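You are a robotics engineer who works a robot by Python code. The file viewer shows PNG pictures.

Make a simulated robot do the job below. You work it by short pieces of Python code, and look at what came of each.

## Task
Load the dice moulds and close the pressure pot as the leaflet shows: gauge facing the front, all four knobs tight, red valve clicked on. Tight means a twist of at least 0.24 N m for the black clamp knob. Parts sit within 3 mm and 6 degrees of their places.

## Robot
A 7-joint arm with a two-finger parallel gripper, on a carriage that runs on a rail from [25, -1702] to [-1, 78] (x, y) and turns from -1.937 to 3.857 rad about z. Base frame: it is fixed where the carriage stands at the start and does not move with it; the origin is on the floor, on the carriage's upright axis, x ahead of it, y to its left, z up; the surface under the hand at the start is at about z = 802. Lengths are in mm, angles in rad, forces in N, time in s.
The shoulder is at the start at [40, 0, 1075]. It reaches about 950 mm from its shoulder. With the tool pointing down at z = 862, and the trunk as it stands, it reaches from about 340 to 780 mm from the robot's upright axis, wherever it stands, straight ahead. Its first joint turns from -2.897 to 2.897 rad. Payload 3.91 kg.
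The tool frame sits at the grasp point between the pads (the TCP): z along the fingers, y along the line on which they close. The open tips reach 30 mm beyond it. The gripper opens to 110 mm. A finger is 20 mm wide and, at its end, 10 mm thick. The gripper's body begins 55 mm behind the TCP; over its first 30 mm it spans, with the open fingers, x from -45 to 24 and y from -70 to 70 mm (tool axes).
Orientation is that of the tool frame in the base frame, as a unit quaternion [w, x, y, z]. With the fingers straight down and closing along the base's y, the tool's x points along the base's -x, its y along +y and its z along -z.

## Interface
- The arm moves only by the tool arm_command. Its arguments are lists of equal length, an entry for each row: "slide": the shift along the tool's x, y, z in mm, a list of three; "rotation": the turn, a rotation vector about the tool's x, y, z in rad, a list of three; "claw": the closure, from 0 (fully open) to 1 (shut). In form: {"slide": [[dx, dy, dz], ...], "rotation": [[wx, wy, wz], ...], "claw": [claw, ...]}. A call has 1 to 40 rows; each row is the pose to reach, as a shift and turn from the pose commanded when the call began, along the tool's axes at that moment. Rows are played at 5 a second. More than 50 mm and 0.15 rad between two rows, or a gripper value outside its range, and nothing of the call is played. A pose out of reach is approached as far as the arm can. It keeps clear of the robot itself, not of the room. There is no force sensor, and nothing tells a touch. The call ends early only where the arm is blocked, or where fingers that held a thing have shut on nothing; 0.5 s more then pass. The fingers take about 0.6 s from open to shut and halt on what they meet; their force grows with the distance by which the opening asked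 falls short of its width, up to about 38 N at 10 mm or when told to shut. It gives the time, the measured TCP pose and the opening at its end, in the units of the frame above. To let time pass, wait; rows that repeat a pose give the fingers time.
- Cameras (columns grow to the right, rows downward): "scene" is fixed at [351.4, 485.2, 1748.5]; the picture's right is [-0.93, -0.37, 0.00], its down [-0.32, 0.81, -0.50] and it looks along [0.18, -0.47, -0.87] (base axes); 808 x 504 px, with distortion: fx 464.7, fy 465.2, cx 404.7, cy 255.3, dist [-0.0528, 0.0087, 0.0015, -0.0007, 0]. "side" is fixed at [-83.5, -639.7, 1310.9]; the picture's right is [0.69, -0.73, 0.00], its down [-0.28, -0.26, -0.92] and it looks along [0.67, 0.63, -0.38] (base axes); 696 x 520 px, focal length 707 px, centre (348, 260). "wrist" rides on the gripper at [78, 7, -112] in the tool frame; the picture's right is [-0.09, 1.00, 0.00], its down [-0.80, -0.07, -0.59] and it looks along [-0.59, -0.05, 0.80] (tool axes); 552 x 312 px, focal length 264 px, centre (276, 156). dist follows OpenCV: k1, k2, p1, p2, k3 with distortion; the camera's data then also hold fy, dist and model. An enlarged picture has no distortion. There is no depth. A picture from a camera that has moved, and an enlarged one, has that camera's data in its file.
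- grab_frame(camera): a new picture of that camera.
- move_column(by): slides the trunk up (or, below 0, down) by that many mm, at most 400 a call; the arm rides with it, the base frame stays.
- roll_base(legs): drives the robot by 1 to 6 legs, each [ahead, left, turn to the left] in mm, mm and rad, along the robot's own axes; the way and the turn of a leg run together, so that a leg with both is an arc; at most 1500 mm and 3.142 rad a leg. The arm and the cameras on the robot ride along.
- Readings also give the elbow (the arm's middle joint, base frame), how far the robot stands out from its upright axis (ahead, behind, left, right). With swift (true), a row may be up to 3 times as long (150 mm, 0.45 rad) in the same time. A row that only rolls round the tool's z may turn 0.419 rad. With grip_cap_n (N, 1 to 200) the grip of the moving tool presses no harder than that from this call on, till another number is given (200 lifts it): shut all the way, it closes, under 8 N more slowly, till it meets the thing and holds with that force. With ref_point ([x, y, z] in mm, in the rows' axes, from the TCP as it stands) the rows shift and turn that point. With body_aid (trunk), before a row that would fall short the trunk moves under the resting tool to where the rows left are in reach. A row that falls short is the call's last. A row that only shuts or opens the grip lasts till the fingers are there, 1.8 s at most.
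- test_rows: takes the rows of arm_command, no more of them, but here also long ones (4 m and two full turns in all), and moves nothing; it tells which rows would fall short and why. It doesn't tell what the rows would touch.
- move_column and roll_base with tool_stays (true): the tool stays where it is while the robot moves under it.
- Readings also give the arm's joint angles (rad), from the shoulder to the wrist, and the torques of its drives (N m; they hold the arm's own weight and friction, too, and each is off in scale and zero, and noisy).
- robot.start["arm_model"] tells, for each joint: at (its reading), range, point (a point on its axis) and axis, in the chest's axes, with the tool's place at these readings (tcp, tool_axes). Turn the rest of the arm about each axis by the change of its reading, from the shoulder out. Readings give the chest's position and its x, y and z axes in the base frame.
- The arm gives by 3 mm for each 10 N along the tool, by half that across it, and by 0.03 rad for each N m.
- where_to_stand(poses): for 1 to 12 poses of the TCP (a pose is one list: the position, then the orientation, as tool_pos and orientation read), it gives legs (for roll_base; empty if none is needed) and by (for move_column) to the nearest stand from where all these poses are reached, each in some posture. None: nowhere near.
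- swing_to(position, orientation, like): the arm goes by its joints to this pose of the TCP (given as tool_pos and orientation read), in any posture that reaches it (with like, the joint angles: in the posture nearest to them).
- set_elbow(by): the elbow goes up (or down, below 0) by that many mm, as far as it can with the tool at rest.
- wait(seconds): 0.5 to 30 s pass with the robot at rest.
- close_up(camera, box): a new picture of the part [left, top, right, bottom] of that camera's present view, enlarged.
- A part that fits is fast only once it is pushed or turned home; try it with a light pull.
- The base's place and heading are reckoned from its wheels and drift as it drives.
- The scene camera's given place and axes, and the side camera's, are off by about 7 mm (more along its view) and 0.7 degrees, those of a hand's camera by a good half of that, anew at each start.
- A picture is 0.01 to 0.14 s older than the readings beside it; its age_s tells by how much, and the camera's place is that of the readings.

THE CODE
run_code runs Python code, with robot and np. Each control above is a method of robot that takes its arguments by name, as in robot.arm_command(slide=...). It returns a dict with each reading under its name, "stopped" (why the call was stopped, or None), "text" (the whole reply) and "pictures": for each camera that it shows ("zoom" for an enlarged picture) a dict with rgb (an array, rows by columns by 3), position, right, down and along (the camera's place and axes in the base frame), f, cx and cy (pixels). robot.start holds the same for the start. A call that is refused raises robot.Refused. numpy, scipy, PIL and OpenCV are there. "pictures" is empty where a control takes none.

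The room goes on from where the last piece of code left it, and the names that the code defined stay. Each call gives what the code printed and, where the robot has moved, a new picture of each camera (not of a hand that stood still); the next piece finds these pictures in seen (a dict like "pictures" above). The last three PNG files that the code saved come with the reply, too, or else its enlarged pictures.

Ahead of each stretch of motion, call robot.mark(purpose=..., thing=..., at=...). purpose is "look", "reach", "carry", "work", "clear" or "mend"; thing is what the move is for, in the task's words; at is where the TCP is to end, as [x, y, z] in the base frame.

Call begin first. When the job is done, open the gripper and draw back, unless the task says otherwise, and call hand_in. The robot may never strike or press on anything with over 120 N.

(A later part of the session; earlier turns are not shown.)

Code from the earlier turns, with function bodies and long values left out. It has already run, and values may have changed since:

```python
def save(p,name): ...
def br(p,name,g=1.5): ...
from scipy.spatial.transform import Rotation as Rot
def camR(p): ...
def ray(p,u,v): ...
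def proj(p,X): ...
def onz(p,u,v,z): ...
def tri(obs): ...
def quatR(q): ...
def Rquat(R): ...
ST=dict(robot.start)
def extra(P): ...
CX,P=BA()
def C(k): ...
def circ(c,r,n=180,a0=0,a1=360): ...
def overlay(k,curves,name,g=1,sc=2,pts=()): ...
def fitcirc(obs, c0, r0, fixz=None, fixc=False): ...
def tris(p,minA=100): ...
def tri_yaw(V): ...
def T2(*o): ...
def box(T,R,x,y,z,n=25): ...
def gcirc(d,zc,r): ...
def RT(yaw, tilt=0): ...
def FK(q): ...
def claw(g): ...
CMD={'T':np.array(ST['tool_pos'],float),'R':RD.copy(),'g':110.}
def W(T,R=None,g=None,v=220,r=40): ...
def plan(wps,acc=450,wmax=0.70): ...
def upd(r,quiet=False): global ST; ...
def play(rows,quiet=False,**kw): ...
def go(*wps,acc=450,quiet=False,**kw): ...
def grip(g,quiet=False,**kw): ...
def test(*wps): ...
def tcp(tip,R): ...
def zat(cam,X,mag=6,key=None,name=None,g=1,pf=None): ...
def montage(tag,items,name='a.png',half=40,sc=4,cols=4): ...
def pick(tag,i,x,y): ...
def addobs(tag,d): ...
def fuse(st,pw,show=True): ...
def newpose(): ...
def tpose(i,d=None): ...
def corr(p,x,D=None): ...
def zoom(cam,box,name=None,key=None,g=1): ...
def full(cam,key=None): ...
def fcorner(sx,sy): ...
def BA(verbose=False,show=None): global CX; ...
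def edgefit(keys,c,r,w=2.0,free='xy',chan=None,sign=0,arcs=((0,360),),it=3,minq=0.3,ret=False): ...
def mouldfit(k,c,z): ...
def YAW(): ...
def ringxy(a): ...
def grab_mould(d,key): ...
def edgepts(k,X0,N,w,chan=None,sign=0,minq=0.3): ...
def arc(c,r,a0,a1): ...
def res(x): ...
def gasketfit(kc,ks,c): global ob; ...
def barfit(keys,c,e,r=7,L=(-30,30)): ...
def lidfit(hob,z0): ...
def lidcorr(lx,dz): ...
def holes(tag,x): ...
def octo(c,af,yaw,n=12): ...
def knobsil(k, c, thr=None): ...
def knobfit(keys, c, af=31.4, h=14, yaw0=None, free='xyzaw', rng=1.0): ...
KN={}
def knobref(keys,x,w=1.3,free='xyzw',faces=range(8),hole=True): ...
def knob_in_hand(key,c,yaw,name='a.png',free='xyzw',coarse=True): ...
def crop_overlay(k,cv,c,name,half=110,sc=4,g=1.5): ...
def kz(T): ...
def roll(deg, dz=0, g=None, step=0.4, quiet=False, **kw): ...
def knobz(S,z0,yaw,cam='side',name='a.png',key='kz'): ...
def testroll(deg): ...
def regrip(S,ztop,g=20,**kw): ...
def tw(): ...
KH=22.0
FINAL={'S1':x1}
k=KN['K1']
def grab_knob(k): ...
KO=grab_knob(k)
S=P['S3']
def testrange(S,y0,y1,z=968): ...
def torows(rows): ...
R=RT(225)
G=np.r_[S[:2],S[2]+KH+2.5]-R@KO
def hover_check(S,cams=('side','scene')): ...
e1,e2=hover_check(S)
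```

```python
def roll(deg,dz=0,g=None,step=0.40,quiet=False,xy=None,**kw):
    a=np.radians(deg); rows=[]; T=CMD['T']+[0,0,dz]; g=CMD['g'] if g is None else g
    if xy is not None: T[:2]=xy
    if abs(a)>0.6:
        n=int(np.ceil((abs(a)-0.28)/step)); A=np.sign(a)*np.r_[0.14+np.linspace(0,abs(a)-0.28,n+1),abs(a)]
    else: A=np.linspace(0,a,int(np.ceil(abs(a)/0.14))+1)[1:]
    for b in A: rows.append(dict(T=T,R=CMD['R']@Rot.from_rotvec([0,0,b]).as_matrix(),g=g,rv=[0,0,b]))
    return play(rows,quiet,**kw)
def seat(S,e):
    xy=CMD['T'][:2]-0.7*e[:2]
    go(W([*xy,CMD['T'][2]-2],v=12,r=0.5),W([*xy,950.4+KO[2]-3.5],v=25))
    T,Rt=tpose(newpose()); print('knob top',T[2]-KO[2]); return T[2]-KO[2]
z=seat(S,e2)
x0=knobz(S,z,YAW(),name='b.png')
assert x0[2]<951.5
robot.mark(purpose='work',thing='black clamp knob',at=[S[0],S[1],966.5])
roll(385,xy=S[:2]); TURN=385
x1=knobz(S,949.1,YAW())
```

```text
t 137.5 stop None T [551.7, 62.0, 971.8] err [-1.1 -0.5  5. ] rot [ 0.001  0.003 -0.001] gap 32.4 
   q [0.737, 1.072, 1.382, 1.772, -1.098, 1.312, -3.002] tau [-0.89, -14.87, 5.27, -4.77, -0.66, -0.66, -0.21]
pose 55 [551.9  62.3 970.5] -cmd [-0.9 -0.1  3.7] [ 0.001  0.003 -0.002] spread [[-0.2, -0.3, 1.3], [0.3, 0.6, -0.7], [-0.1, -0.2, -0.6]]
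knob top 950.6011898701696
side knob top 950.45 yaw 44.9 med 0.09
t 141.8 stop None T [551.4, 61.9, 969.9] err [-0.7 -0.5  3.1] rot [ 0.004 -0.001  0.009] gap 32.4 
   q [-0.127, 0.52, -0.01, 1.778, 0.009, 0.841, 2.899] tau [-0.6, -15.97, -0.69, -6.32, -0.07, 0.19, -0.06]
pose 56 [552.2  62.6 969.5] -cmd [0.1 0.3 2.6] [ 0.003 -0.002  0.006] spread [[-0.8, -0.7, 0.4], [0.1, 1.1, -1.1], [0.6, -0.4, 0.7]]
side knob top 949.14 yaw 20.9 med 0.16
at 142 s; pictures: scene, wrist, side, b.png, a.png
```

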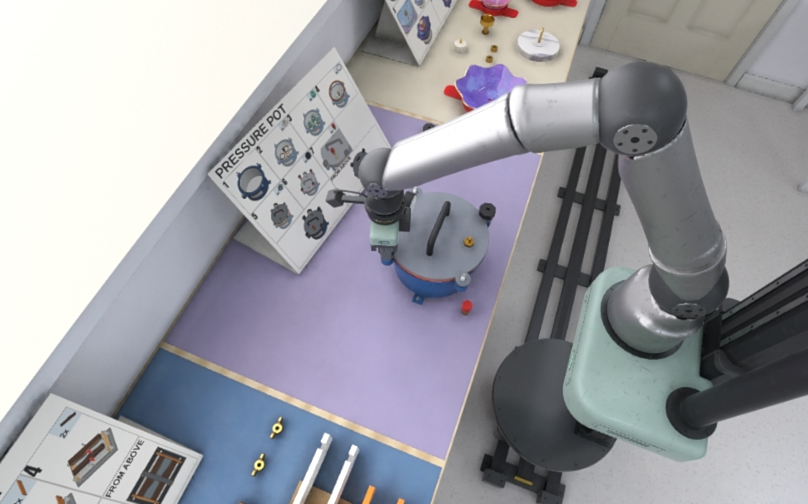

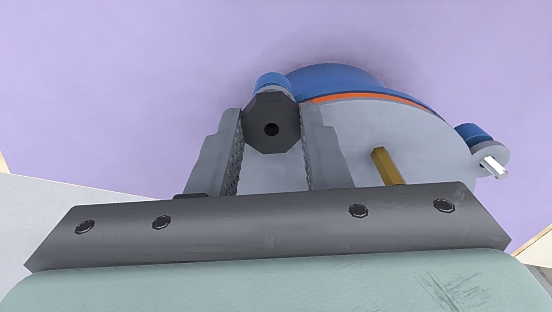

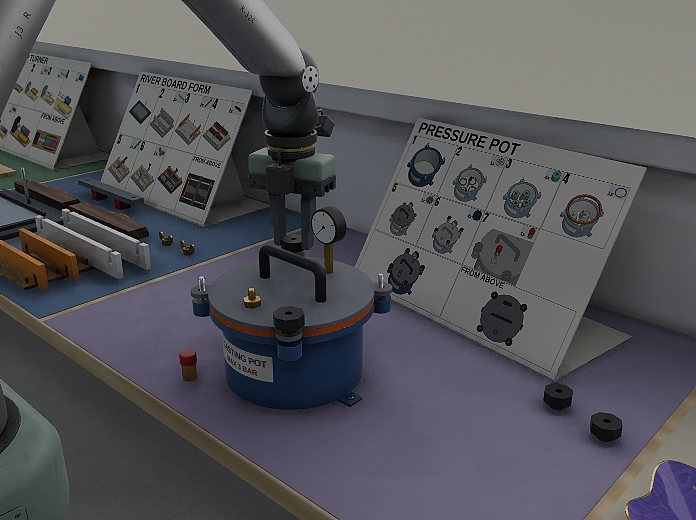

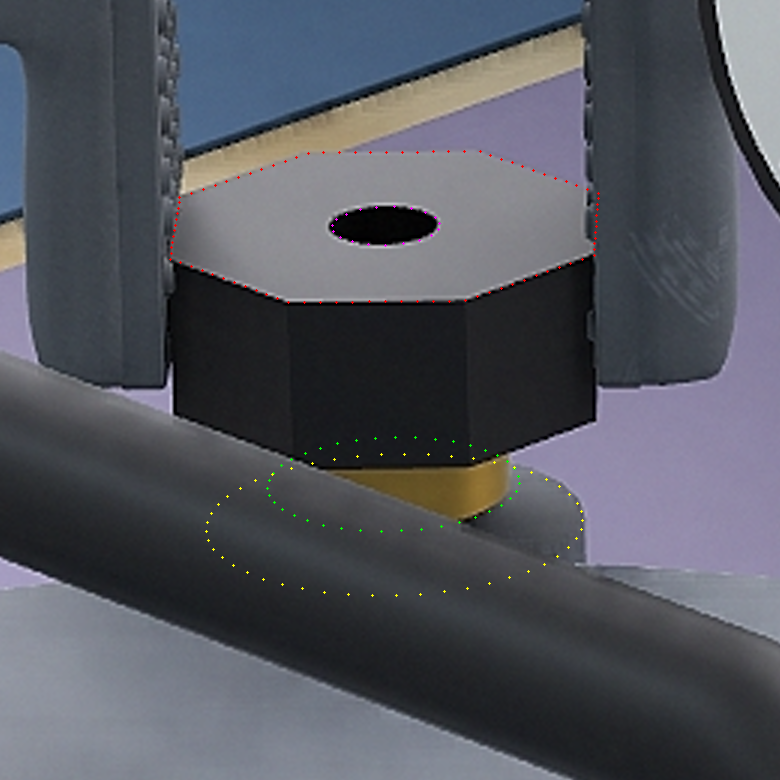

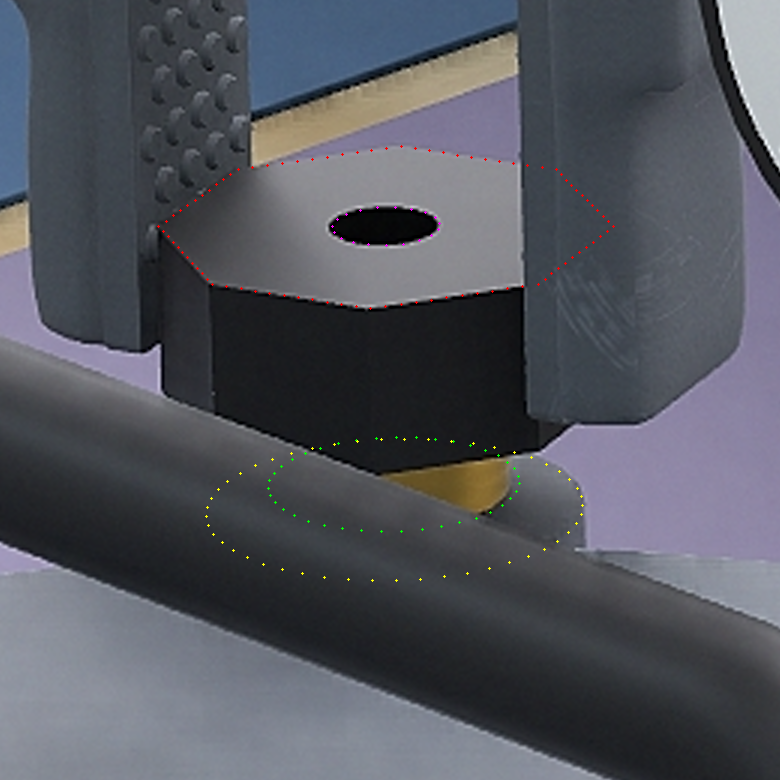

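```python
def strokes(S,plan_,ztop):
    global TURN
    for back,fwd in plan_:
        play([dict(T=np.r_[S[:2],ztop+19],R=CMD['R'],g=47)],quiet=True)
        roll(-back)
        regrip(S,ztop,quiet=True)
        ztop-=fwd/360*1.25
        roll(fwd,dz=-fwd/360*1.25-0.3,xy=S[:2]); TURN+=fwd
        print('TURN',TURN,'twist',round(tw(),2))
    return ztop
def tighten(S,steps):
    global TURN
    for stp in steps:
        if tw()>0.42 or ST['finger_gap']>33.2: break
        roll(stp); TURN+=stp
        x,o=knob_in_hand('wk',[S[0],S[1],946.6],YAW(),None)
        print('TURN',TURN,'twist',round(tw(),2))
strokes(S,[(360,360),(360,345)],949.14)
tighten(S,(16,14,7))
x1=knobz(S,946.6,YAW())
```

```text
t 146.4 stop None T [553.8, 62.1, 967.9] err [ 1.7 -0.3 -0.2] rot [-0.002 -0.     0.001] gap 47.2 
   q [0.714, 0.984, 1.29, 1.778, -1.021, 1.225, -2.611] tau [-0.87, -18.03, 8.2, -6.03, 0.05, -0.2, -0.05]
pose 57 [553.1  61.8 967.9] -cmd [ 1.1 -0.5 -0.3] [-0.002 -0.001  0.001] spread [[0.7, 0.3, 0.0], [-0.6, 1.1, -0.4], [-0.1, -1.4, 0.4]]
knob [ 552.36   61.64  948.91   33.26 -159.47] med 0.02 minus tool [ -0.78  -0.16 -18.95] in tool [-0.8  -0.16 18.95] yaw diff 0.5
t 150.9 stop None T [551.8, 62.8, 967.9] err [-0.3  0.4  1.3] rot [-0.002 -0.002  0.001] gap 32.2 
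   q [-0.176, 0.525, -0.07, 1.78, 0.042, 0.834, 2.88] tau [-1.2, -17.17, 0.04, -7.21, 0.19, 0.0, 0.0]
TURN 745 twist 0.1
t 155.4 stop None T [551.8, 61.6, 968.3] err [-0.3 -0.8  1.4] rot [-0.002 -0.     0.005] gap 47.4 
   q [0.712, 0.984, 1.288, 1.778, -1.019, 1.225, -2.615] tau [-1.18, -17.38, 8.75, -6.0, -0.03, -0.02, -0.08]
pose 58 [552.   62.6 967.8] -cmd [-0.1  0.3  0.9] [-0.003  0.001  0.005] spread [[-0.2, -1.0, 0.5], [-0.3, 1.8, -0.9], [0.5, -0.8, 0.4]]
knob [ 551.5    62.56  948.63   33.26 -159.63] med 0.02 minus tool [ -0.5   -0.05 -19.17] in tool [-0.46 -0.17 19.17] yaw diff 0.1
t 159.7 stop None T [551.9, 62.1, 966.7] err [-0.2 -0.3  1.3] rot [0.    0.    0.007] gap 32.5 
   q [-0.129, 0.527, -0.009, 1.78, 0.002, 0.836, 2.642] tau [-1.03, -17.65, -0.6, -6.88, 0.08, -0.3, 0.26]
TURN 1090 twist 0.36
t 160.4 stop None T [551.9, 61.9, 966.6] err [-0.2 -0.5  1.2] rot [-0.002 -0.     0.016] gap 32.5 
   q [-0.182, 0.527, -0.079, 1.78, 0.052, 0.836, 2.873] tau [-0.69, -16.65, -1.36, -6.22, 0.17, 0.45, 0.59]
pose 59 [552.3  62.2 966.7] -cmd [ 0.2 -0.1  1.3] [-0.002 -0.     0.016] spread [[-0.4, -0.3, -0.1], [0.1, 0.3, -0.5], [0.2, 0.1, 0.6]]
knob [ 551.75   61.98  947.5    33.26 -159.77] med 0.03 minus tool [ -0.52  -0.24 -19.24] in tool [-0.56  0.02 19.24] yaw diff 0.3
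TURN 1106 twist 0.69
side knob top 946.71 yaw 20.0 med 0.15
at 160 s; pictures: scene, wrist, side, a.png
```

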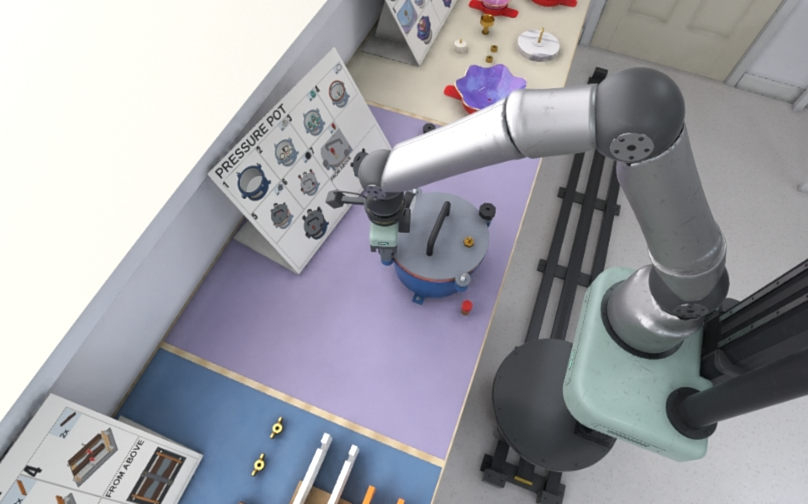

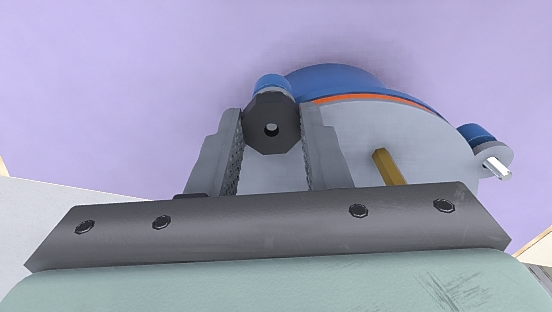

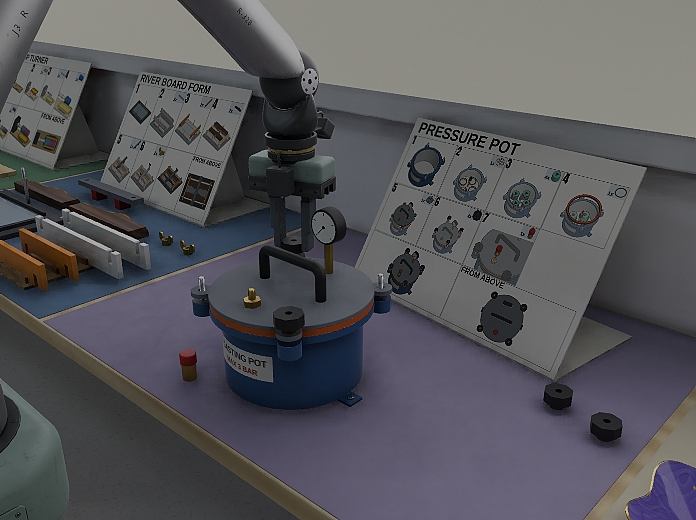

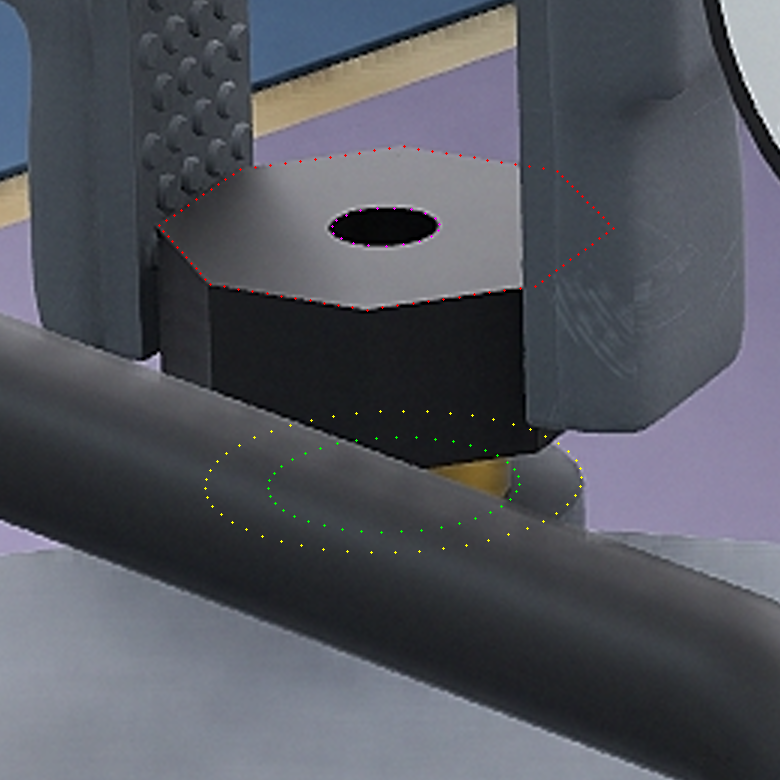

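```python
FINAL['S3']=x1
robot.mark(purpose='clear',thing='black clamp knob',at=[S[0],S[1],1005])
grip(47,quiet=True)
k=KN['K3']; R=RT(k[4])
robot.mark(purpose='reach',thing='black clamp knob',at=[k[0],k[1],842])
go(W([S[0],S[1],1008],RT(-156),v=140,r=18),W([622,42,1008],RT(-130),r=30),W([636,-150,985],RT(-52),r=40),W([k[0]+0.3,k[1]-0.3,895],R,g=50,r=25),W([k[0]+0.3,k[1]-0.3,842.3],v=90))
for n in ('S1','S3'): knobz(P[n],946.6,FINAL[n][4],name=None)
KO=grab_knob(k)
S=P['S4']
for y0,y1 in ((200,-180),(205,-195)): testrange(S,y0,y1)
R=RT(200); G=np.r_[S[:2],S[2]+KH+3]-R@KO
robot.mark(purpose='carry',thing='black clamp knob',at=[S[0],S[1],970])
go(W(CMD['T']+[-3,3,40],RT(30),v=120,r=25),W([600,-205,995],RT(125),r=45),W(G+[0,0,18],R,r=12),W(G,v=50))
e1,e2=hover_check(S)
```

```text
t 166.9 stop None T [642.9, -317.3, 842.5] err [ 0.5 -0.9  0.2] rot [-0.004  0.001 -0.004] gap 50.3 
   q [0.71, 1.164, 0.49, 1.03, -0.524, 1.058, -0.618] tau [-0.59, -27.07, 3.81, -8.04, -0.05, -0.14, -0.05]
pose 60 [ 643.  -316.6  842.4] -cmd [ 0.6 -0.2  0.1] [-0.004  0.002 -0.003] spread [[-0.1, -0.7, 0.1], [-0.0, 0.4, -0.4], [0.1, 0.3, 0.3]]
side knob top 946.65 yaw 14.2 med 0.06
side knob top 946.71 yaw 19.8 med 0.11
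knob [ 642.51 -316.11  823.66   33.26   22.31] med 0.02 minus tool [ -0.49   0.51 -18.78] in tool [ 0.2   0.71 18.78] yaw diff -0.1
t 167.9 stop None T [642.5, -314.9, 843.7] err [0.4 1.1 0.7] rot [-0.004  0.001 -0.004] gap 32.2 
   q [0.712, 1.162, 0.49, 1.031, -0.524, 1.059, -0.618] tau [-0.59, -26.94, 3.15, -7.54, -0.04, -0.09, -0.08]
pose 61 [ 642.1 -316.1  843.3] -cmd [ 0.  -0.1  0.3] [-0.004  0.002 -0.003] spread [[0.4, 1.2, 0.4], [-0.7, 0.2, -0.9], [0.3, -1.4, 0.5]]
knob [ 642.01 -316.23  823.24   33.26   22.46] med 0.03 minus tool [ -0.12  -0.12 -20.04] in tool [ 0.08  0.   20.04] yaw diff 0.1
200 -180 every row is in reach
205 -195 every row is in reach
t 173.4 stop None T [553.1, -99.6, 987.6] err [-1.  -0.9  0.7] rot [-0.002 -0.002 -0.001] gap 32.2 
   q [0.997, 0.902, 1.232, 1.74, -0.918, 1.199, -2.99] tau [-0.69, -18.23, 8.06, -5.52, -0.08, -0.19, -0.11]
pose 62 [553.2 -98.9 987.5] -cmd [-0.9 -0.2  0.6] [-0.001 -0.002 -0.002] spread [[-0.1, -0.7, 0.1], [0.0, 1.6, -0.6], [0.1, -0.9, 0.5]]
knob [ 553.33  -98.9   967.42   33.26 -160.15] med 0.03 minus tool [  0.12  -0.01 -20.08] in tool [ 0.08  0.01 20.08] yaw diff -0.0
by readings [-0.84 -0.25  3.57]
by fixed cameras [-0.67  0.15  3.02] 0.09896896091933449
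at 173 s; pictures: scene, wrist, side, a.png, b.png
```

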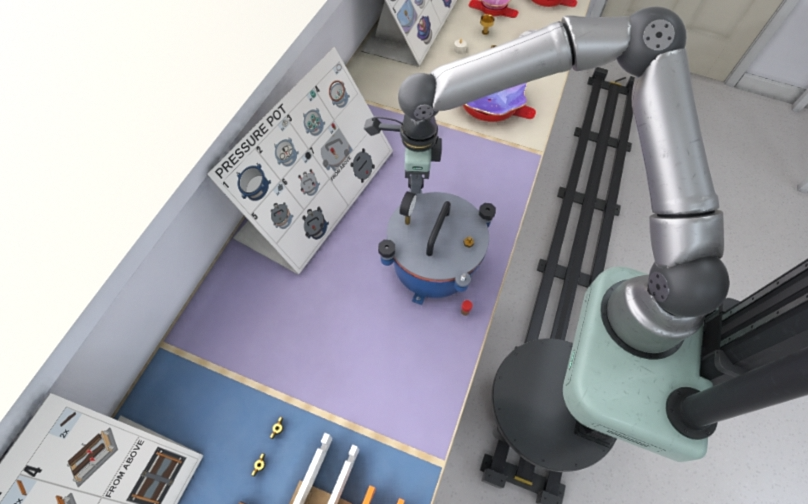

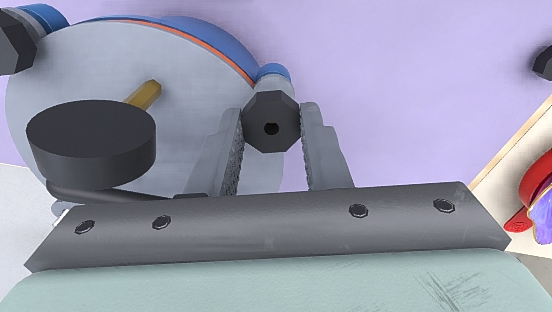

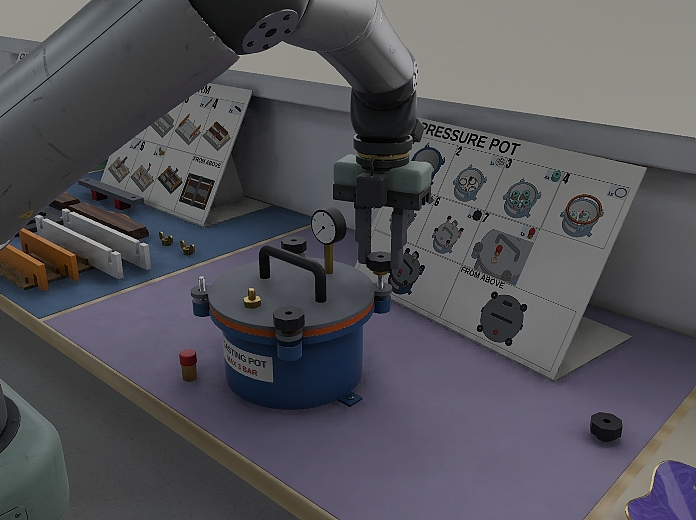

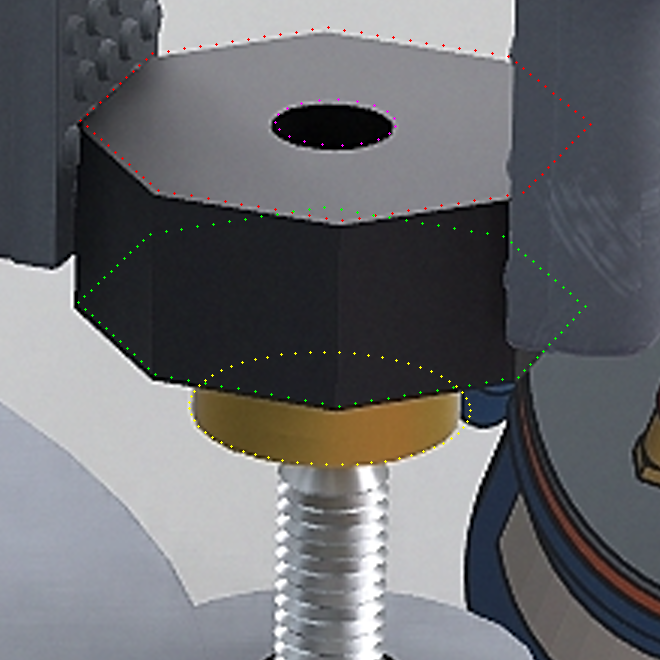

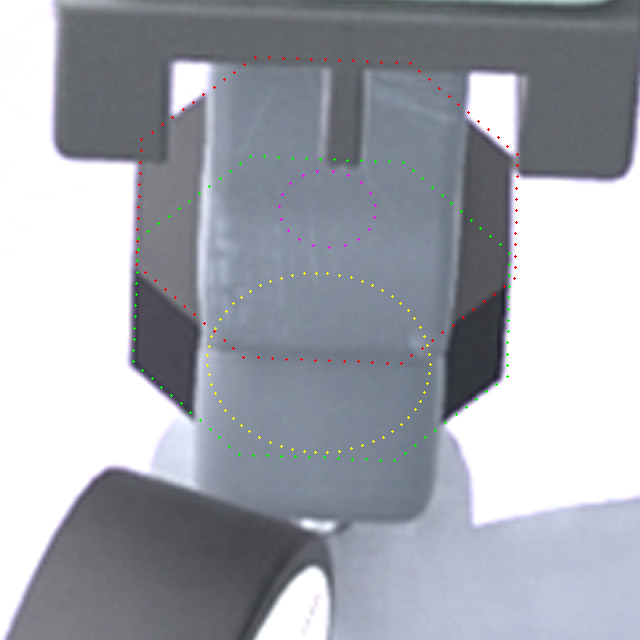

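```python
z=seat(S,e2)
x0=knobz(S,z,YAW(),name=None)
assert x0[2]<951.5
robot.mark(purpose='work',thing='black clamp knob',at=[S[0],S[1],966.5])
roll(383,xy=S[:2]); TURN=383
x1=knobz(S,949.1,YAW(),name='b.png')
assert x0[2]-x1[2]>1.0
strokes(S,[(360,360),(360,335)],x1[2])
tighten(S,(15,12,10,8))
x1=knobz(S,946.6,YAW())
```

```text
t 174.7 stop None T [553.8, -99.1, 970.4] err [-0.8 -0.3  3.5] rot [-0.002 -0.002 -0.001] gap 32.2 
   q [0.983, 0.923, 1.206, 1.747, -0.941, 1.173, -2.978] tau [-1.35, -13.59, 4.63, -5.82, -0.59, -0.47, -0.18]
pose 63 [554.5 -99.1 970.2] -cmd [-0.  -0.4  3.3] [-0.001 -0.002 -0.002] spread [[-0.7, 0.0, 0.2], [0.8, 1.1, 0.4], [-0.1, -1.2, -0.6]]
knob top 950.1923818483149
side knob top 950.41 yaw 19.8 med 0.07
t 179.0 stop None T [552.9, -99.3, 968.6] err [-1.3 -0.7  1.7] rot [ 0.002 -0.004  0.006] gap 32.2 
   q [-0.031, 0.553, -0.293, 1.751, 0.201, 0.864, 2.838] tau [-0.66, -16.33, -1.23, -6.41, 0.07, -0.24, -0.11]
pose 64 [553.5 -99.2 969.6] -cmd [-0.7 -0.6  2.7] [ 0.    -0.003  0.006] spread [[-0.6, -0.1, -1.0], [0.6, 1.0, 0.2], [-0.1, -0.9, 0.8]]
side knob top 949.1 yaw 42.5 med 0.09
t 183.8 stop None T [554.2, -98.5, 967.2] err [ 0.   0.1 -0.9] rot [-0.002 -0.002  0.002] gap 47.5 
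   q [0.956, 0.878, 1.143, 1.752, -0.89, 1.127, -2.609] tau [-1.34, -17.56, 7.29, -6.56, 0.04, 0.05, -0.02]
pose 65 [554.1 -98.6 968. ] -cmd [-0.1  0.1 -0.1] [-0.003 -0.002  0.001] spread [[0.1, 0.1, -0.8], [0.5, 1.2, 0.3], [-0.6, -1.3, 0.5]]
knob [554.2  -98.99 949.53  33.26 177.  ] med 0.02 minus tool [  0.11  -0.41 -18.47] in tool [ 0.09  0.35 18.48] yaw diff -0.1
t 188.3 stop None T [553.8, -99.7, 966.2] err [-0.4 -1.1 -0.3] rot [-0.002 -0.002  0.002] gap 32.1 
   q [-0.019, 0.557, -0.274, 1.752, 0.188, 0.859, 2.852] tau [-1.98, -17.68, -0.64, -7.18, 0.19, 0.47, -0.07]
TURN 743 twist 0.03
t 192.8 stop None T [554.5, -98.1, 967.7] err [0.3 0.5 0.9] rot [-0.002 -0.002  0.002] gap 47.4 
   q [0.951, 0.874, 1.134, 1.751, -0.885, 1.122, -2.615] tau [-0.29, -17.9, 7.44, -6.24, -0.16, -0.06, -0.09]
pose 66 [554.8 -98.7 967.6] -cmd [ 0.6 -0.1  0.7] [-0.002 -0.001  0.002] spread [[-0.3, 0.6, 0.1], [1.0, 0.6, -0.7], [-0.7, -1.2, 0.5]]
knob [554.24 -98.83 948.67  33.26 177.1 ] med 0.02 minus tool [ -0.55  -0.09 -18.91] in tool [-0.56  0.07 18.91] yaw diff -0.0
t 197.1 stop None T [554.7, -99.0, 966.0] err [ 0.5 -0.4  0.6] rot [-0.002 -0.002 -0.004] gap 32.4 
   q [0.052, 0.548, -0.18, 1.752, 0.124, 0.85, 2.471] tau [-0.85, -18.1, -0.89, -7.51, 0.05, 0.06, -0.08]
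TURN 1078 twist 0.02
t 197.8 stop None T [554.7, -99.1, 966.0] err [ 0.5 -0.5  0.6] rot [ 0.    -0.002  0.002] gap 32.4 
   q [0.003, 0.553, -0.246, 1.752, 0.169, 0.853, 2.691] tau [-1.69, -17.89, -1.26, -7.26, 0.34, 0.37, 0.1]
pose 67 [554.4 -98.9 965.9] -cmd [ 0.2 -0.3  0.5] [-0.001 -0.002  0.003] spread [[0.3, -0.2, 0.1], [-0.3, 1.3, -1.4], [-0.1, -1.1, 1.3]]
knob [ 553.92  -99.01  946.97   33.26 -172.93] med 0.02 minus tool [ -0.45  -0.11 -18.94] in tool [-0.51  0.02 18.94] yaw diff -0.1
TURN 1093 twist 0.2
t 198.5 stop None T [554.7, -99.2, 966.0] err [ 0.5 -0.6  0.6] rot [-0.    -0.004  0.011] gap 32.4 
   q [-0.035, 0.559, -0.297, 1.752, 0.206, 0.857, 2.862] tau [-1.01, -16.96, -0.59, -5.12, 0.59, 0.62, 0.28]
pose 68 [554.6 -99.  965.6] -cmd [ 0.5 -0.3  0.2] [-0.001 -0.003  0.012] spread [[0.1, -0.2, 0.4], [0.3, 1.2, -1.8], [-0.3, -1.0, 1.4]]
knob [554.18 -98.99 946.61  33.26 175.57] med 0.03 minus tool [ -0.46  -0.   -18.98] in tool [-0.52  0.02 18.97] yaw diff -0.1
TURN 1105 twist 0.38
t 199.2 stop None T [554.5, -99.2, 966.0] err [ 0.3 -0.6  0.6] rot [-0.003 -0.004  0.025] gap 32.4 
   q [-0.14, 0.579, -0.438, 1.756, 0.309, 0.869, 2.943] tau [-1.39, -17.98, -0.91, -6.41, 0.69, 0.87, 0.71]
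pose 69 [554.5 -98.6 966.4] -cmd [0.3 0.  1. ] [-0.002 -0.005  0.024] spread [[0.0, -0.6, -0.4], [0.6, 1.5, -0.5], [-0.6, -0.9, 0.8]]
knob [554.18 -98.55 947.41  33.26 166.91] med 0.03 minus tool [ -0.29   0.06 -18.96] in tool [-0.39  0.   18.96] yaw diff 0.5
TURN 1115 twist 0.81
side knob top 946.64 yaw 32.0 med 0.09
at 199 s; pictures: scene, wrist, side, b.png, a.png
```

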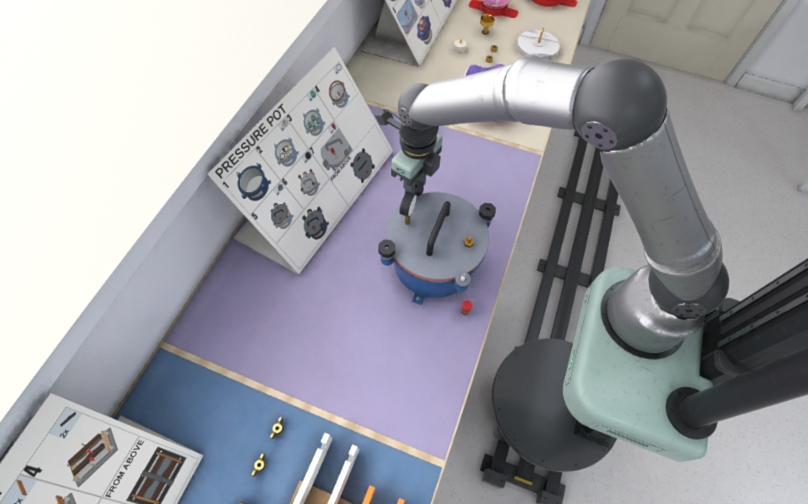

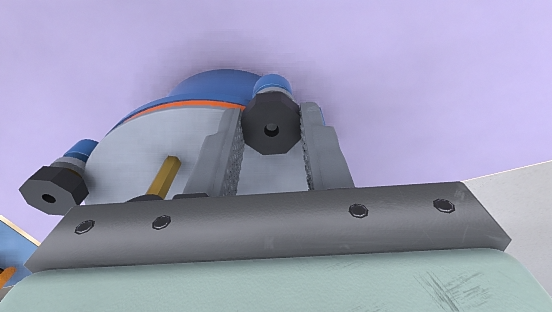

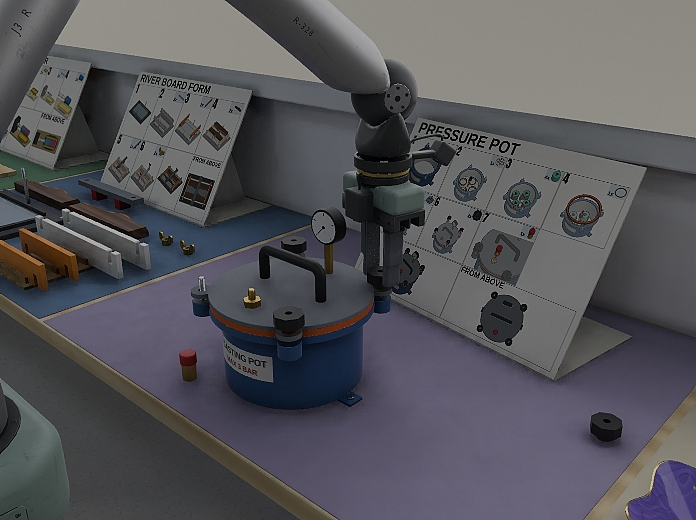

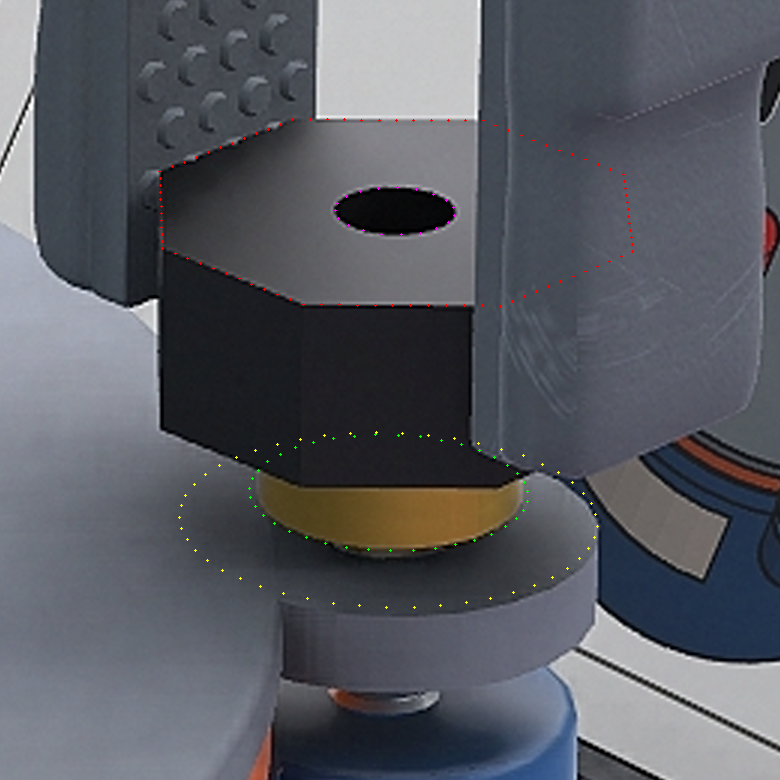

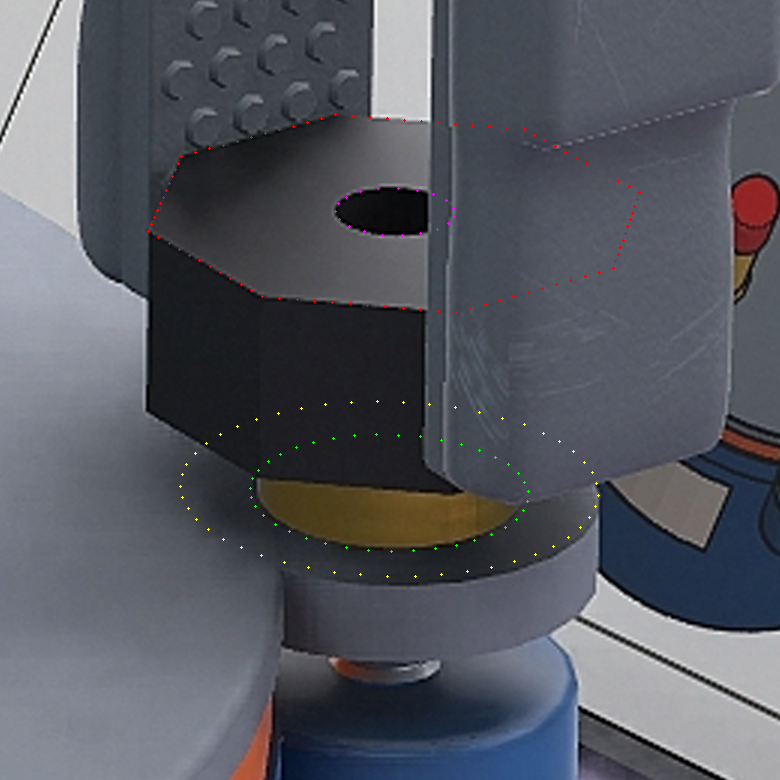

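```python
FINAL['S4']=x1
robot.mark(purpose='clear',thing='black clamp knob',at=[S[0],S[1],1000])
grip(47,quiet=True)
k=KN['K4']; R=RT(k[4]-45)
robot.mark(purpose='reach',thing='black clamp knob',at=[k[0],k[1],842])
go(W([S[0],S[1]-1,1008],RT(-185),v=140,r=20),W([590,-250,975],RT(-100),r=40),W([k[0],k[1]-0.1,890],R,g=50,r=22),W([k[0],k[1]-0.1,842.5],v=90))
for n in ('S4',): knobz(P[n],946.6,FINAL[n][4],name=None)
KO=grab_knob(k)
S=P['S2']
for y0,y1 in ((222,-175),): testrange(S,y0,y1)
R=RT(222); G=np.r_[S[:2],S[2]+KH+3]-R@KO
robot.mark(purpose='carry',thing='black clamp knob',at=[S[0],S[1],970])
go(W(CMD['T']+[-3,4,40],RT(-9),v=120,r=25),W([535,-220,1035],RT(95),r=50),W([G[0],G[1],1035],RT(215),r=25),W(G+[0,0,12],R,v=90,r=5),W(G,v=50))
e1,e2=hover_check(S)
```

```text
t 205.4 stop None T [621.4, -384.4, 843.5] err [-1.   2.5  1. ] rot [-0.004  0.003  0.001] gap 50.3 
   q [0.639, 1.175, 0.129, 0.902, -0.141, 1.072, -0.229] tau [-0.63, -27.07, 0.59, -8.91, -0.08, -0.15, -0.06]
pose 70 [ 621.6 -385.4  842.9] -cmd [-0.8  1.5  0.4] [-0.003  0.002  0.001] spread [[-0.2, 1.0, 0.6], [0.1, 0.5, -1.3], [0.0, -1.5, 0.7]]
side knob top 946.63 yaw 31.6 med 0.07
knob [ 621.9  -386.62  823.59   33.26   28.28] med 0.02 minus tool [  0.31  -1.21 -19.36] in tool [-0.67 -1.   19.37] yaw diff 0.0
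t 206.4 stop None T [622.4, -387.2, 843.4] err [-0.2  0.5  0.6] rot [-0.004  0.003  0.001] gap 32.2 
   q [0.641, 1.175, 0.129, 0.899, -0.141, 1.075, -0.23] tau [-0.82, -26.98, 0.98, -9.14, -0.05, -0.07, -0.12]
pose 71 [ 622.  -387.1  843.9] -cmd [-0.6  0.6  1.1] [-0.004  0.003  0.001] spread [[0.4, -0.1, -0.5], [0.4, 1.6, -0.2], [-0.9, -1.4, 0.8]]
knob [ 622.39 -387.29  823.61   33.26   28.22] med 0.03 minus tool [  0.41  -0.24 -20.32] in tool [-0.5  -0.02 20.32] yaw diff 0.0
222 -175 every row is in reach
t 213.7 stop None T [391.4, 60.3, 987.6] err [ 0.  -0.3  0.5] rot [ 0.     0.    -0.003] gap 32.2 
   q [1.04, 0.752, 1.538, 2.29, -0.906, 1.049, -2.82] tau [-1.16, -10.63, 6.33, -5.59, -0.06, -0.22, -0.07]
pose 72 [390.7  60.8 987.3] -cmd [-0.7  0.2  0.2] [ 0.    -0.001 -0.003] spread [[0.7, -0.5, 0.3], [-0.4, 1.0, -1.6], [-0.3, -0.6, 1.3]]
knob [ 390.28   60.46  966.92   33.26 -138.29] med 0.03 minus tool [ -0.38  -0.33 -20.38] in tool [-0.52 -0.01 20.38] yaw diff -0.1
by readings [-0.74  0.15  3.14]
by fixed cameras [-0.62  0.79  3.54] 0.07102608683209155
at 214 s; pictures: scene, wrist, side, a.png, b.png
```

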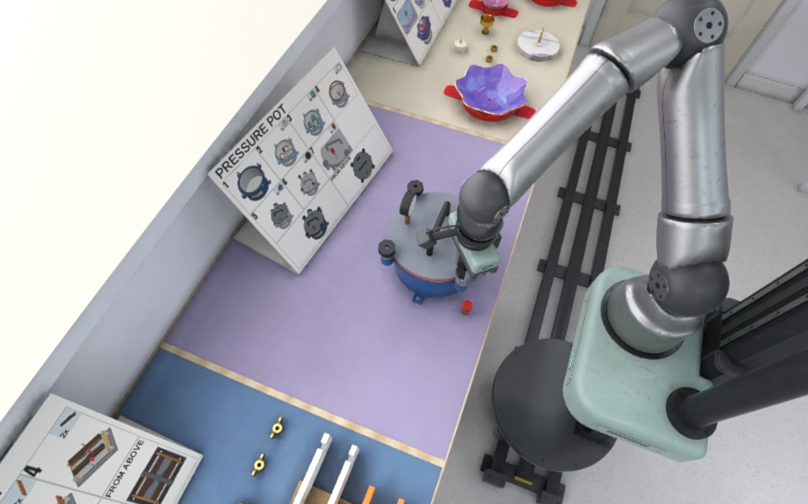

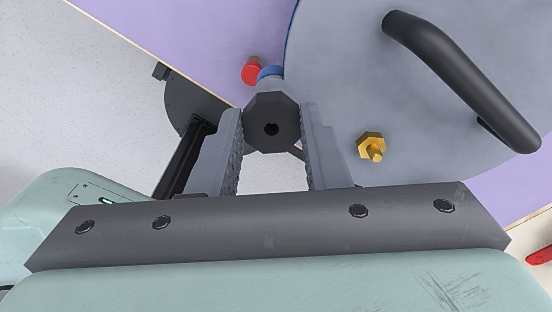

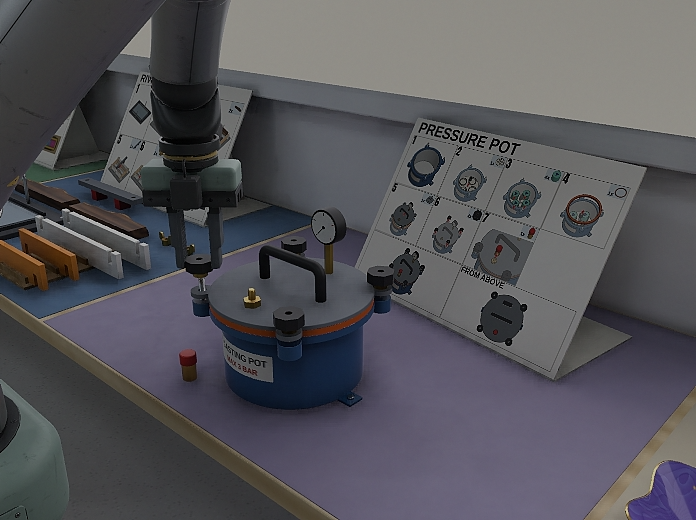

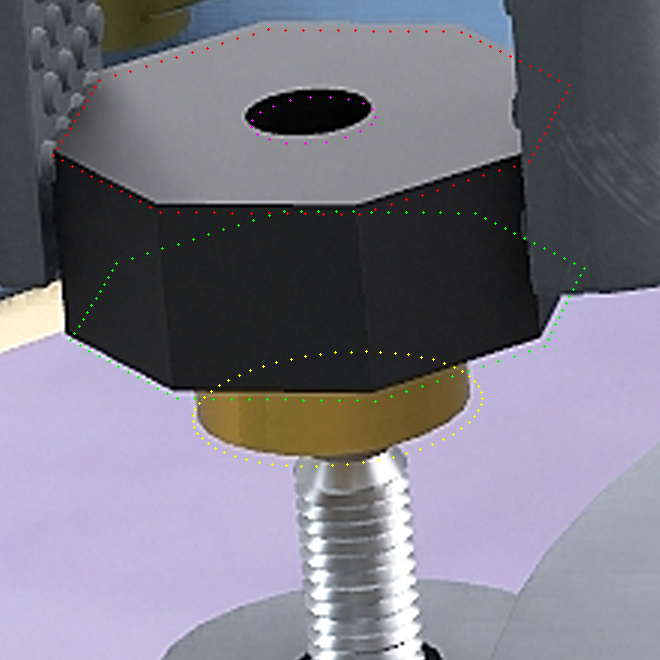

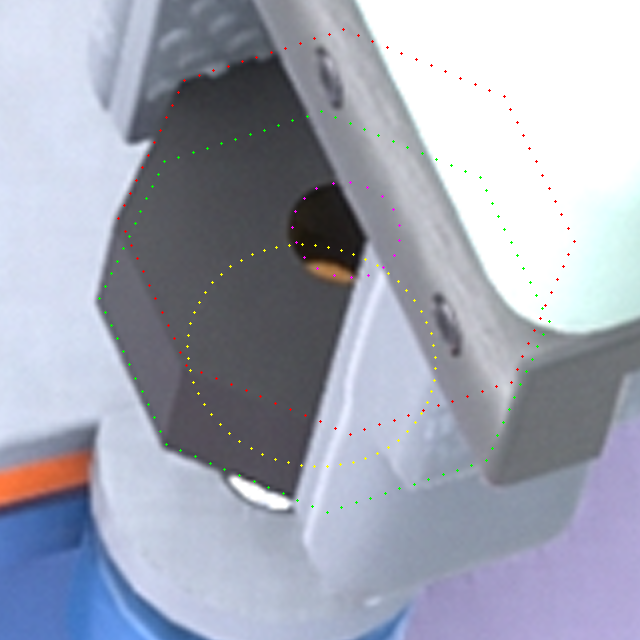

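```python
z=seat(S,e2)
x0=knobz(S,z,YAW(),name=None)
assert x0[2]<951.5
robot.mark(purpose='work',thing='black clamp knob',at=[S[0],S[1],966.5])
roll(380,xy=S[:2]); TURN=380
x1=knobz(S,949.1,YAW(),name=None)
assert x0[2]-x1[2]>1.0
strokes(S,[(360,360),(360,352)],x1[2])
tighten(S,(14,8,7,6))
x1=knobz(S,946.6,YAW())
zat('side',[366,70,820],6,'sV','b.png',1.8)
zat('side',[407,-20,935],6,'sN','c.png',1.6)
```

```text
t 214.9 stop None T [391.8, 59.7, 970.9] err [-0.  -0.4  3.7] rot [-0.001  0.002 -0.003] gap 32.2 
   q [1.007, 0.764, 1.482, 2.304, -0.946, 1.016, -2.798] tau [-0.73, -8.65, 4.79, -4.81, -0.02, -0.61, -0.16]
pose 73 [391.2  59.9 971.1] -cmd [-0.7 -0.2  3.9] [-0.001  0.002 -0.003] spread [[0.6, -0.2, -0.2], [0.4, 1.1, -0.4], [-1.0, -0.9, 0.6]]
knob top 950.8051345878712
side knob top 950.53 yaw 42.5 med 0.1
t 218.9 stop None T [390.9, 59.5, 969.4] err [-0.1 -0.8  2.2] rot [0.002 0.    0.003] gap 32.2 
   q [-0.049, 0.195, 0.127, 2.306, -0.038, 0.642, 2.96] tau [-1.33, -8.55, -0.04, -5.34, 0.09, -0.34, -0.1]
pose 74 [390.9  59.9 969.9] -cmd [-0.2 -0.4  2.6] [0.002 0.    0.002] spread [[0.0, -0.4, -0.5], [0.4, 1.7, -0.4], [-0.4, -1.3, 0.8]]
side knob top 949.18 yaw 22.2 med 0.12
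t 223.6 stop None T [392.4, 59.2, 968.8] err [ 1.4 -1.1  0.6] rot [-0.     0.002  0.003] gap 47.1 
   q [0.984, 0.665, 1.408, 2.306, -0.866, 0.927, -2.531] tau [-0.69, -10.49, 5.88, -6.37, -0.08, -0.12, -0.06]
pose 75 [391.6  59.4 968.1] -cmd [ 0.5 -0.9 -0.1] [-0.001  0.002  0.003] spread [[0.8, -0.2, 0.7], [0.0, 1.1, -1.4], [-0.9, -0.9, 0.6]]
knob [ 391.     59.25  949.69   33.26 -157.81] med 0.02 minus tool [ -0.55  -0.15 -18.37] in tool [-0.52 -0.07 18.37] yaw diff 0.0
t 228.1 stop None T [391.1, 59.6, 967.3] err [ 0.1 -0.7  0.7] rot [ 0.002  0.002 -0.002] gap 32.5 
   q [-0.082, 0.204, 0.093, 2.307, -0.03, 0.634, 2.96] tau [-1.22, -11.99, 0.21, -7.08, 0.02, -0.03, -0.04]
TURN 740 twist 0.06
t 232.7 stop None T [391.4, 59.7, 966.9] err [ 0.4 -0.6 -0. ] rot [-0.004  0.001  0.003] gap 47.2 
   q [0.974, 0.651, 1.395, 2.307, -0.859, 0.915, -2.536] tau [-0.7, -10.66, 5.62, -6.0, 0.04, -0.02, -0.1]
pose 76 [391.3  60.1 966.8] -cmd [ 0.2 -0.2 -0.1] [-0.005  0.001  0.004] spread [[0.1, -0.4, 0.1], [0.3, 1.0, -1.2], [-0.5, -0.6, 1.1]]
knob [ 390.86   59.29  948.31   33.26 -158.49] med 0.02 minus tool [ -0.39  -0.8  -18.52] in tool [-0.62  0.51 18.52] yaw diff -0.7
t 237.0 stop None T [391.1, 59.7, 966.1] err [ 0.1 -0.6  0.7] rot [-0.004 -0.001  0.003] gap 32.5 
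   q [-0.082, 0.204, 0.096, 2.309, -0.038, 0.628, 2.82] tau [-0.88, -11.32, 0.05, -6.56, 0.14, -0.38, 0.17]
TURN 1092 twist 0.27
t 237.8 stop None T [391.2, 59.6, 966.1] err [ 0.2 -0.7  0.7] rot [-0.004 -0.001  0.014] gap 32.5 
   q [-0.232, 0.204, -0.066, 2.309, 0.016, 0.63, 3.004] tau [-1.64, -9.62, 1.11, -6.16, 0.95, 0.02, 0.38]
pose 77 [391.1  59.8 965.9] -cmd [ 0.1 -0.5  0.5] [-0.004 -0.     0.013] spread [[0.1, -0.2, 0.2], [0.4, 1.2, -0.9], [-0.5, -1.0, 0.7]]
knob [ 391.77   60.23  945.24   33.26 -162.97] med 0.22 minus tool [  0.68   0.44 -20.7 ] in tool [ 0.8 -0.3 20.7] yaw diff 0.3
TURN 1106 twist 0.48
side knob top 946.73 yaw 16.5 med 0.15
at 238 s; pictures: scene, wrist, side, a.png, b.png, c.png
```

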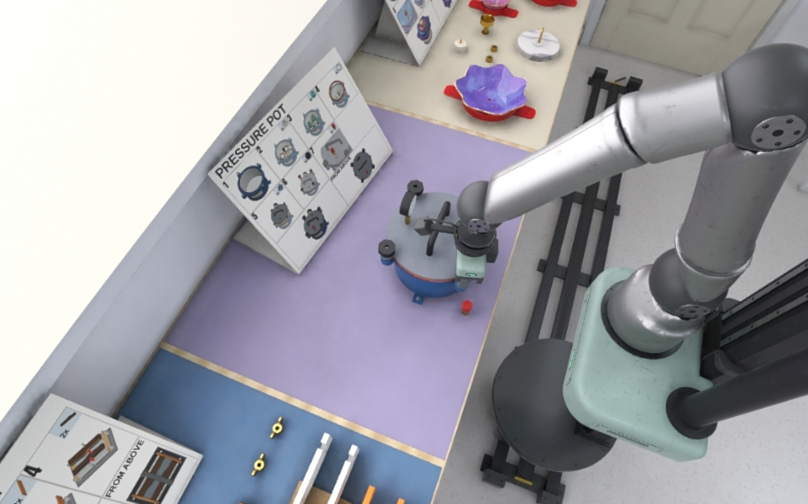

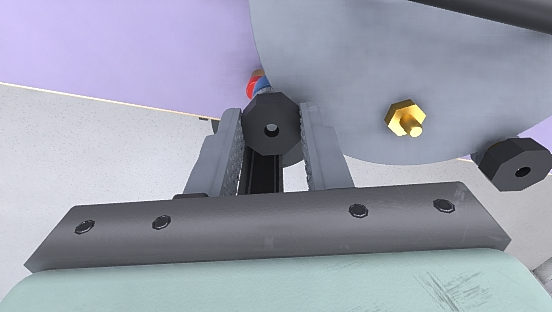

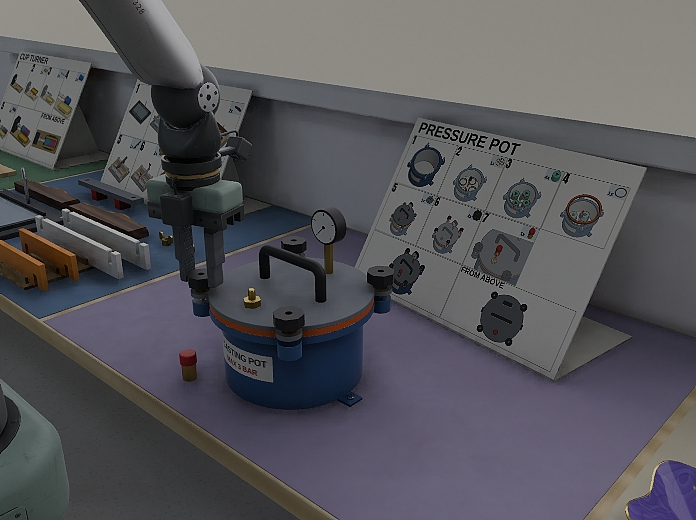

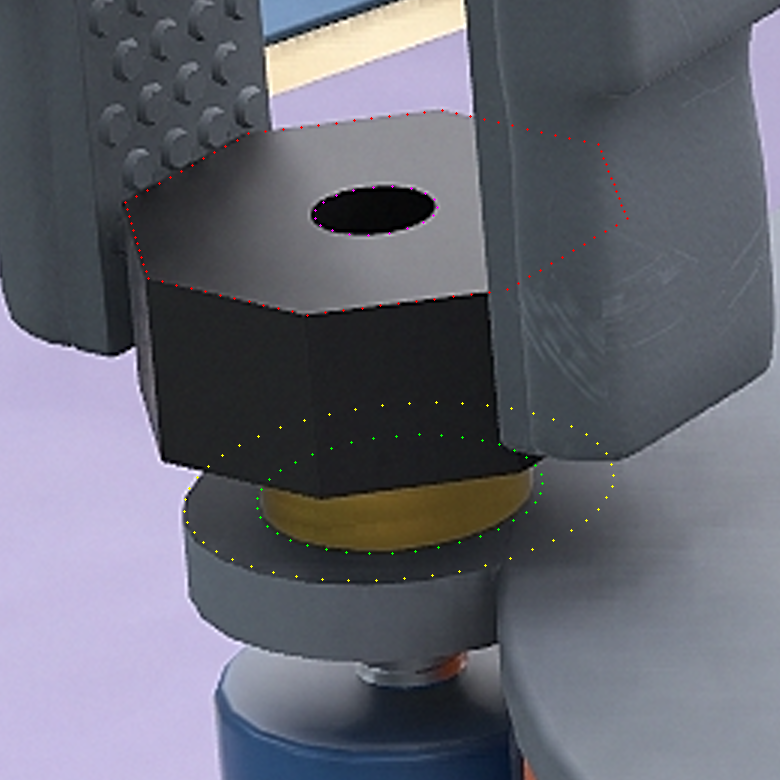

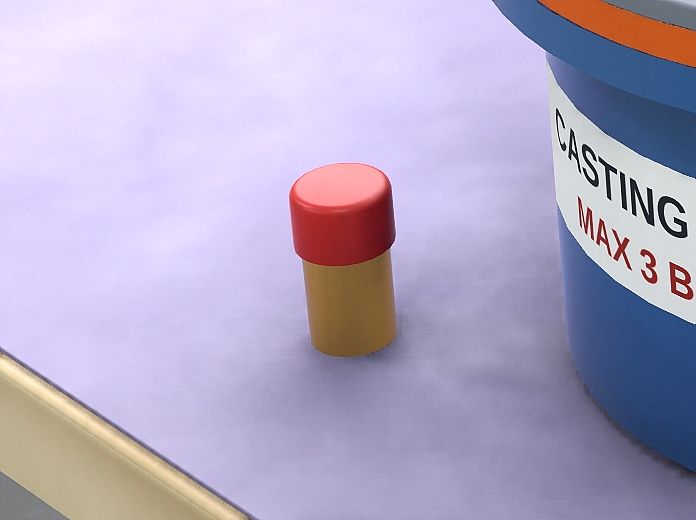

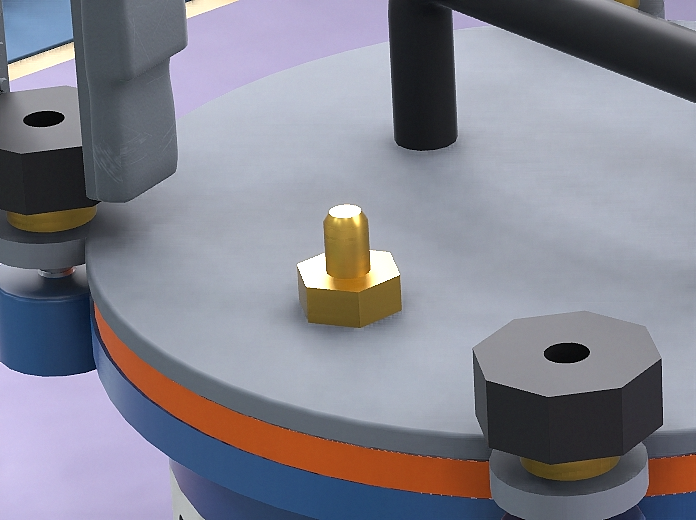

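```python
roll(6); TURN+=6; print(TURN,tw()); FINAL['S2']=knobz(S,946.6,YAW(),name=None)
P['N2']=np.array([406.6,-20.1,946.5])
montage('p78',[('scene','N2'),('side','N2'),('wrist','N2')],cols=3)
zat('scene',P['V'],6,'cV')
v=edgefit(['cV','sV'],[366.3,69.9,837],10,chan=[1,0,-1],sign=-1,free='xyzr',arcs={'cV':((180,360),),'sV':((-30,145),)})
overlay('sV',[circ(v[:3],v[3],50),circ([v[0],v[1],825],v[3],50),circ([v[0],v[1],801],9,50)],'b.png',1.7,sc=1.5)
for ps,tl in ((-70,33),(-65,33),(-75,33)):
    R=RT(ps,tl); Gv=np.array([v[0],v[1],831.5])-R[:,2]*20
    print(ps,tl,Gv); test(W([S[0],S[1],1005],RT(-165)),W(Gv-R[:,2]*110,R),W(Gv,R),W(Gv-R[:,2]*110,R),W(Gv+[40,-90,165],R),W(Gv+[40,-90,120],R))
```

```text
t 238.3 stop None T [391.4, 59.6, 966.1] err [ 0.4 -0.7  0.7] rot [-0.004 -0.     0.024] gap 32.5 
   q [-0.469, 0.213, -0.323, 2.307, 0.106, 0.634, 3.009] tau [-1.57, -9.55, -0.42, -5.72, 0.76, 0.2, 0.61]
1112 0.71
pose 78 [391.7  59.6 966.1] -cmd [ 0.7 -0.7  0.7] [-0.005 -0.001  0.025] spread [[-0.3, 0.0, -0.0], [0.6, 0.7, -0.9], [-0.3, -0.8, 0.9]]
side knob top 946.74 yaw 11.0 med 0.14
  fit [366.09  70.08 838.24  10.62] n 178 med 0.07
-70 33 [362.364  80.311 848.273]
every row is in reach
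-65 33 [361.486  79.947 848.273]
every row is in reach
-75 33 [363.27   80.597 848.273]
every row is in reach
at 238 s; pictures: scene, wrist, side, a.png, b.png
```

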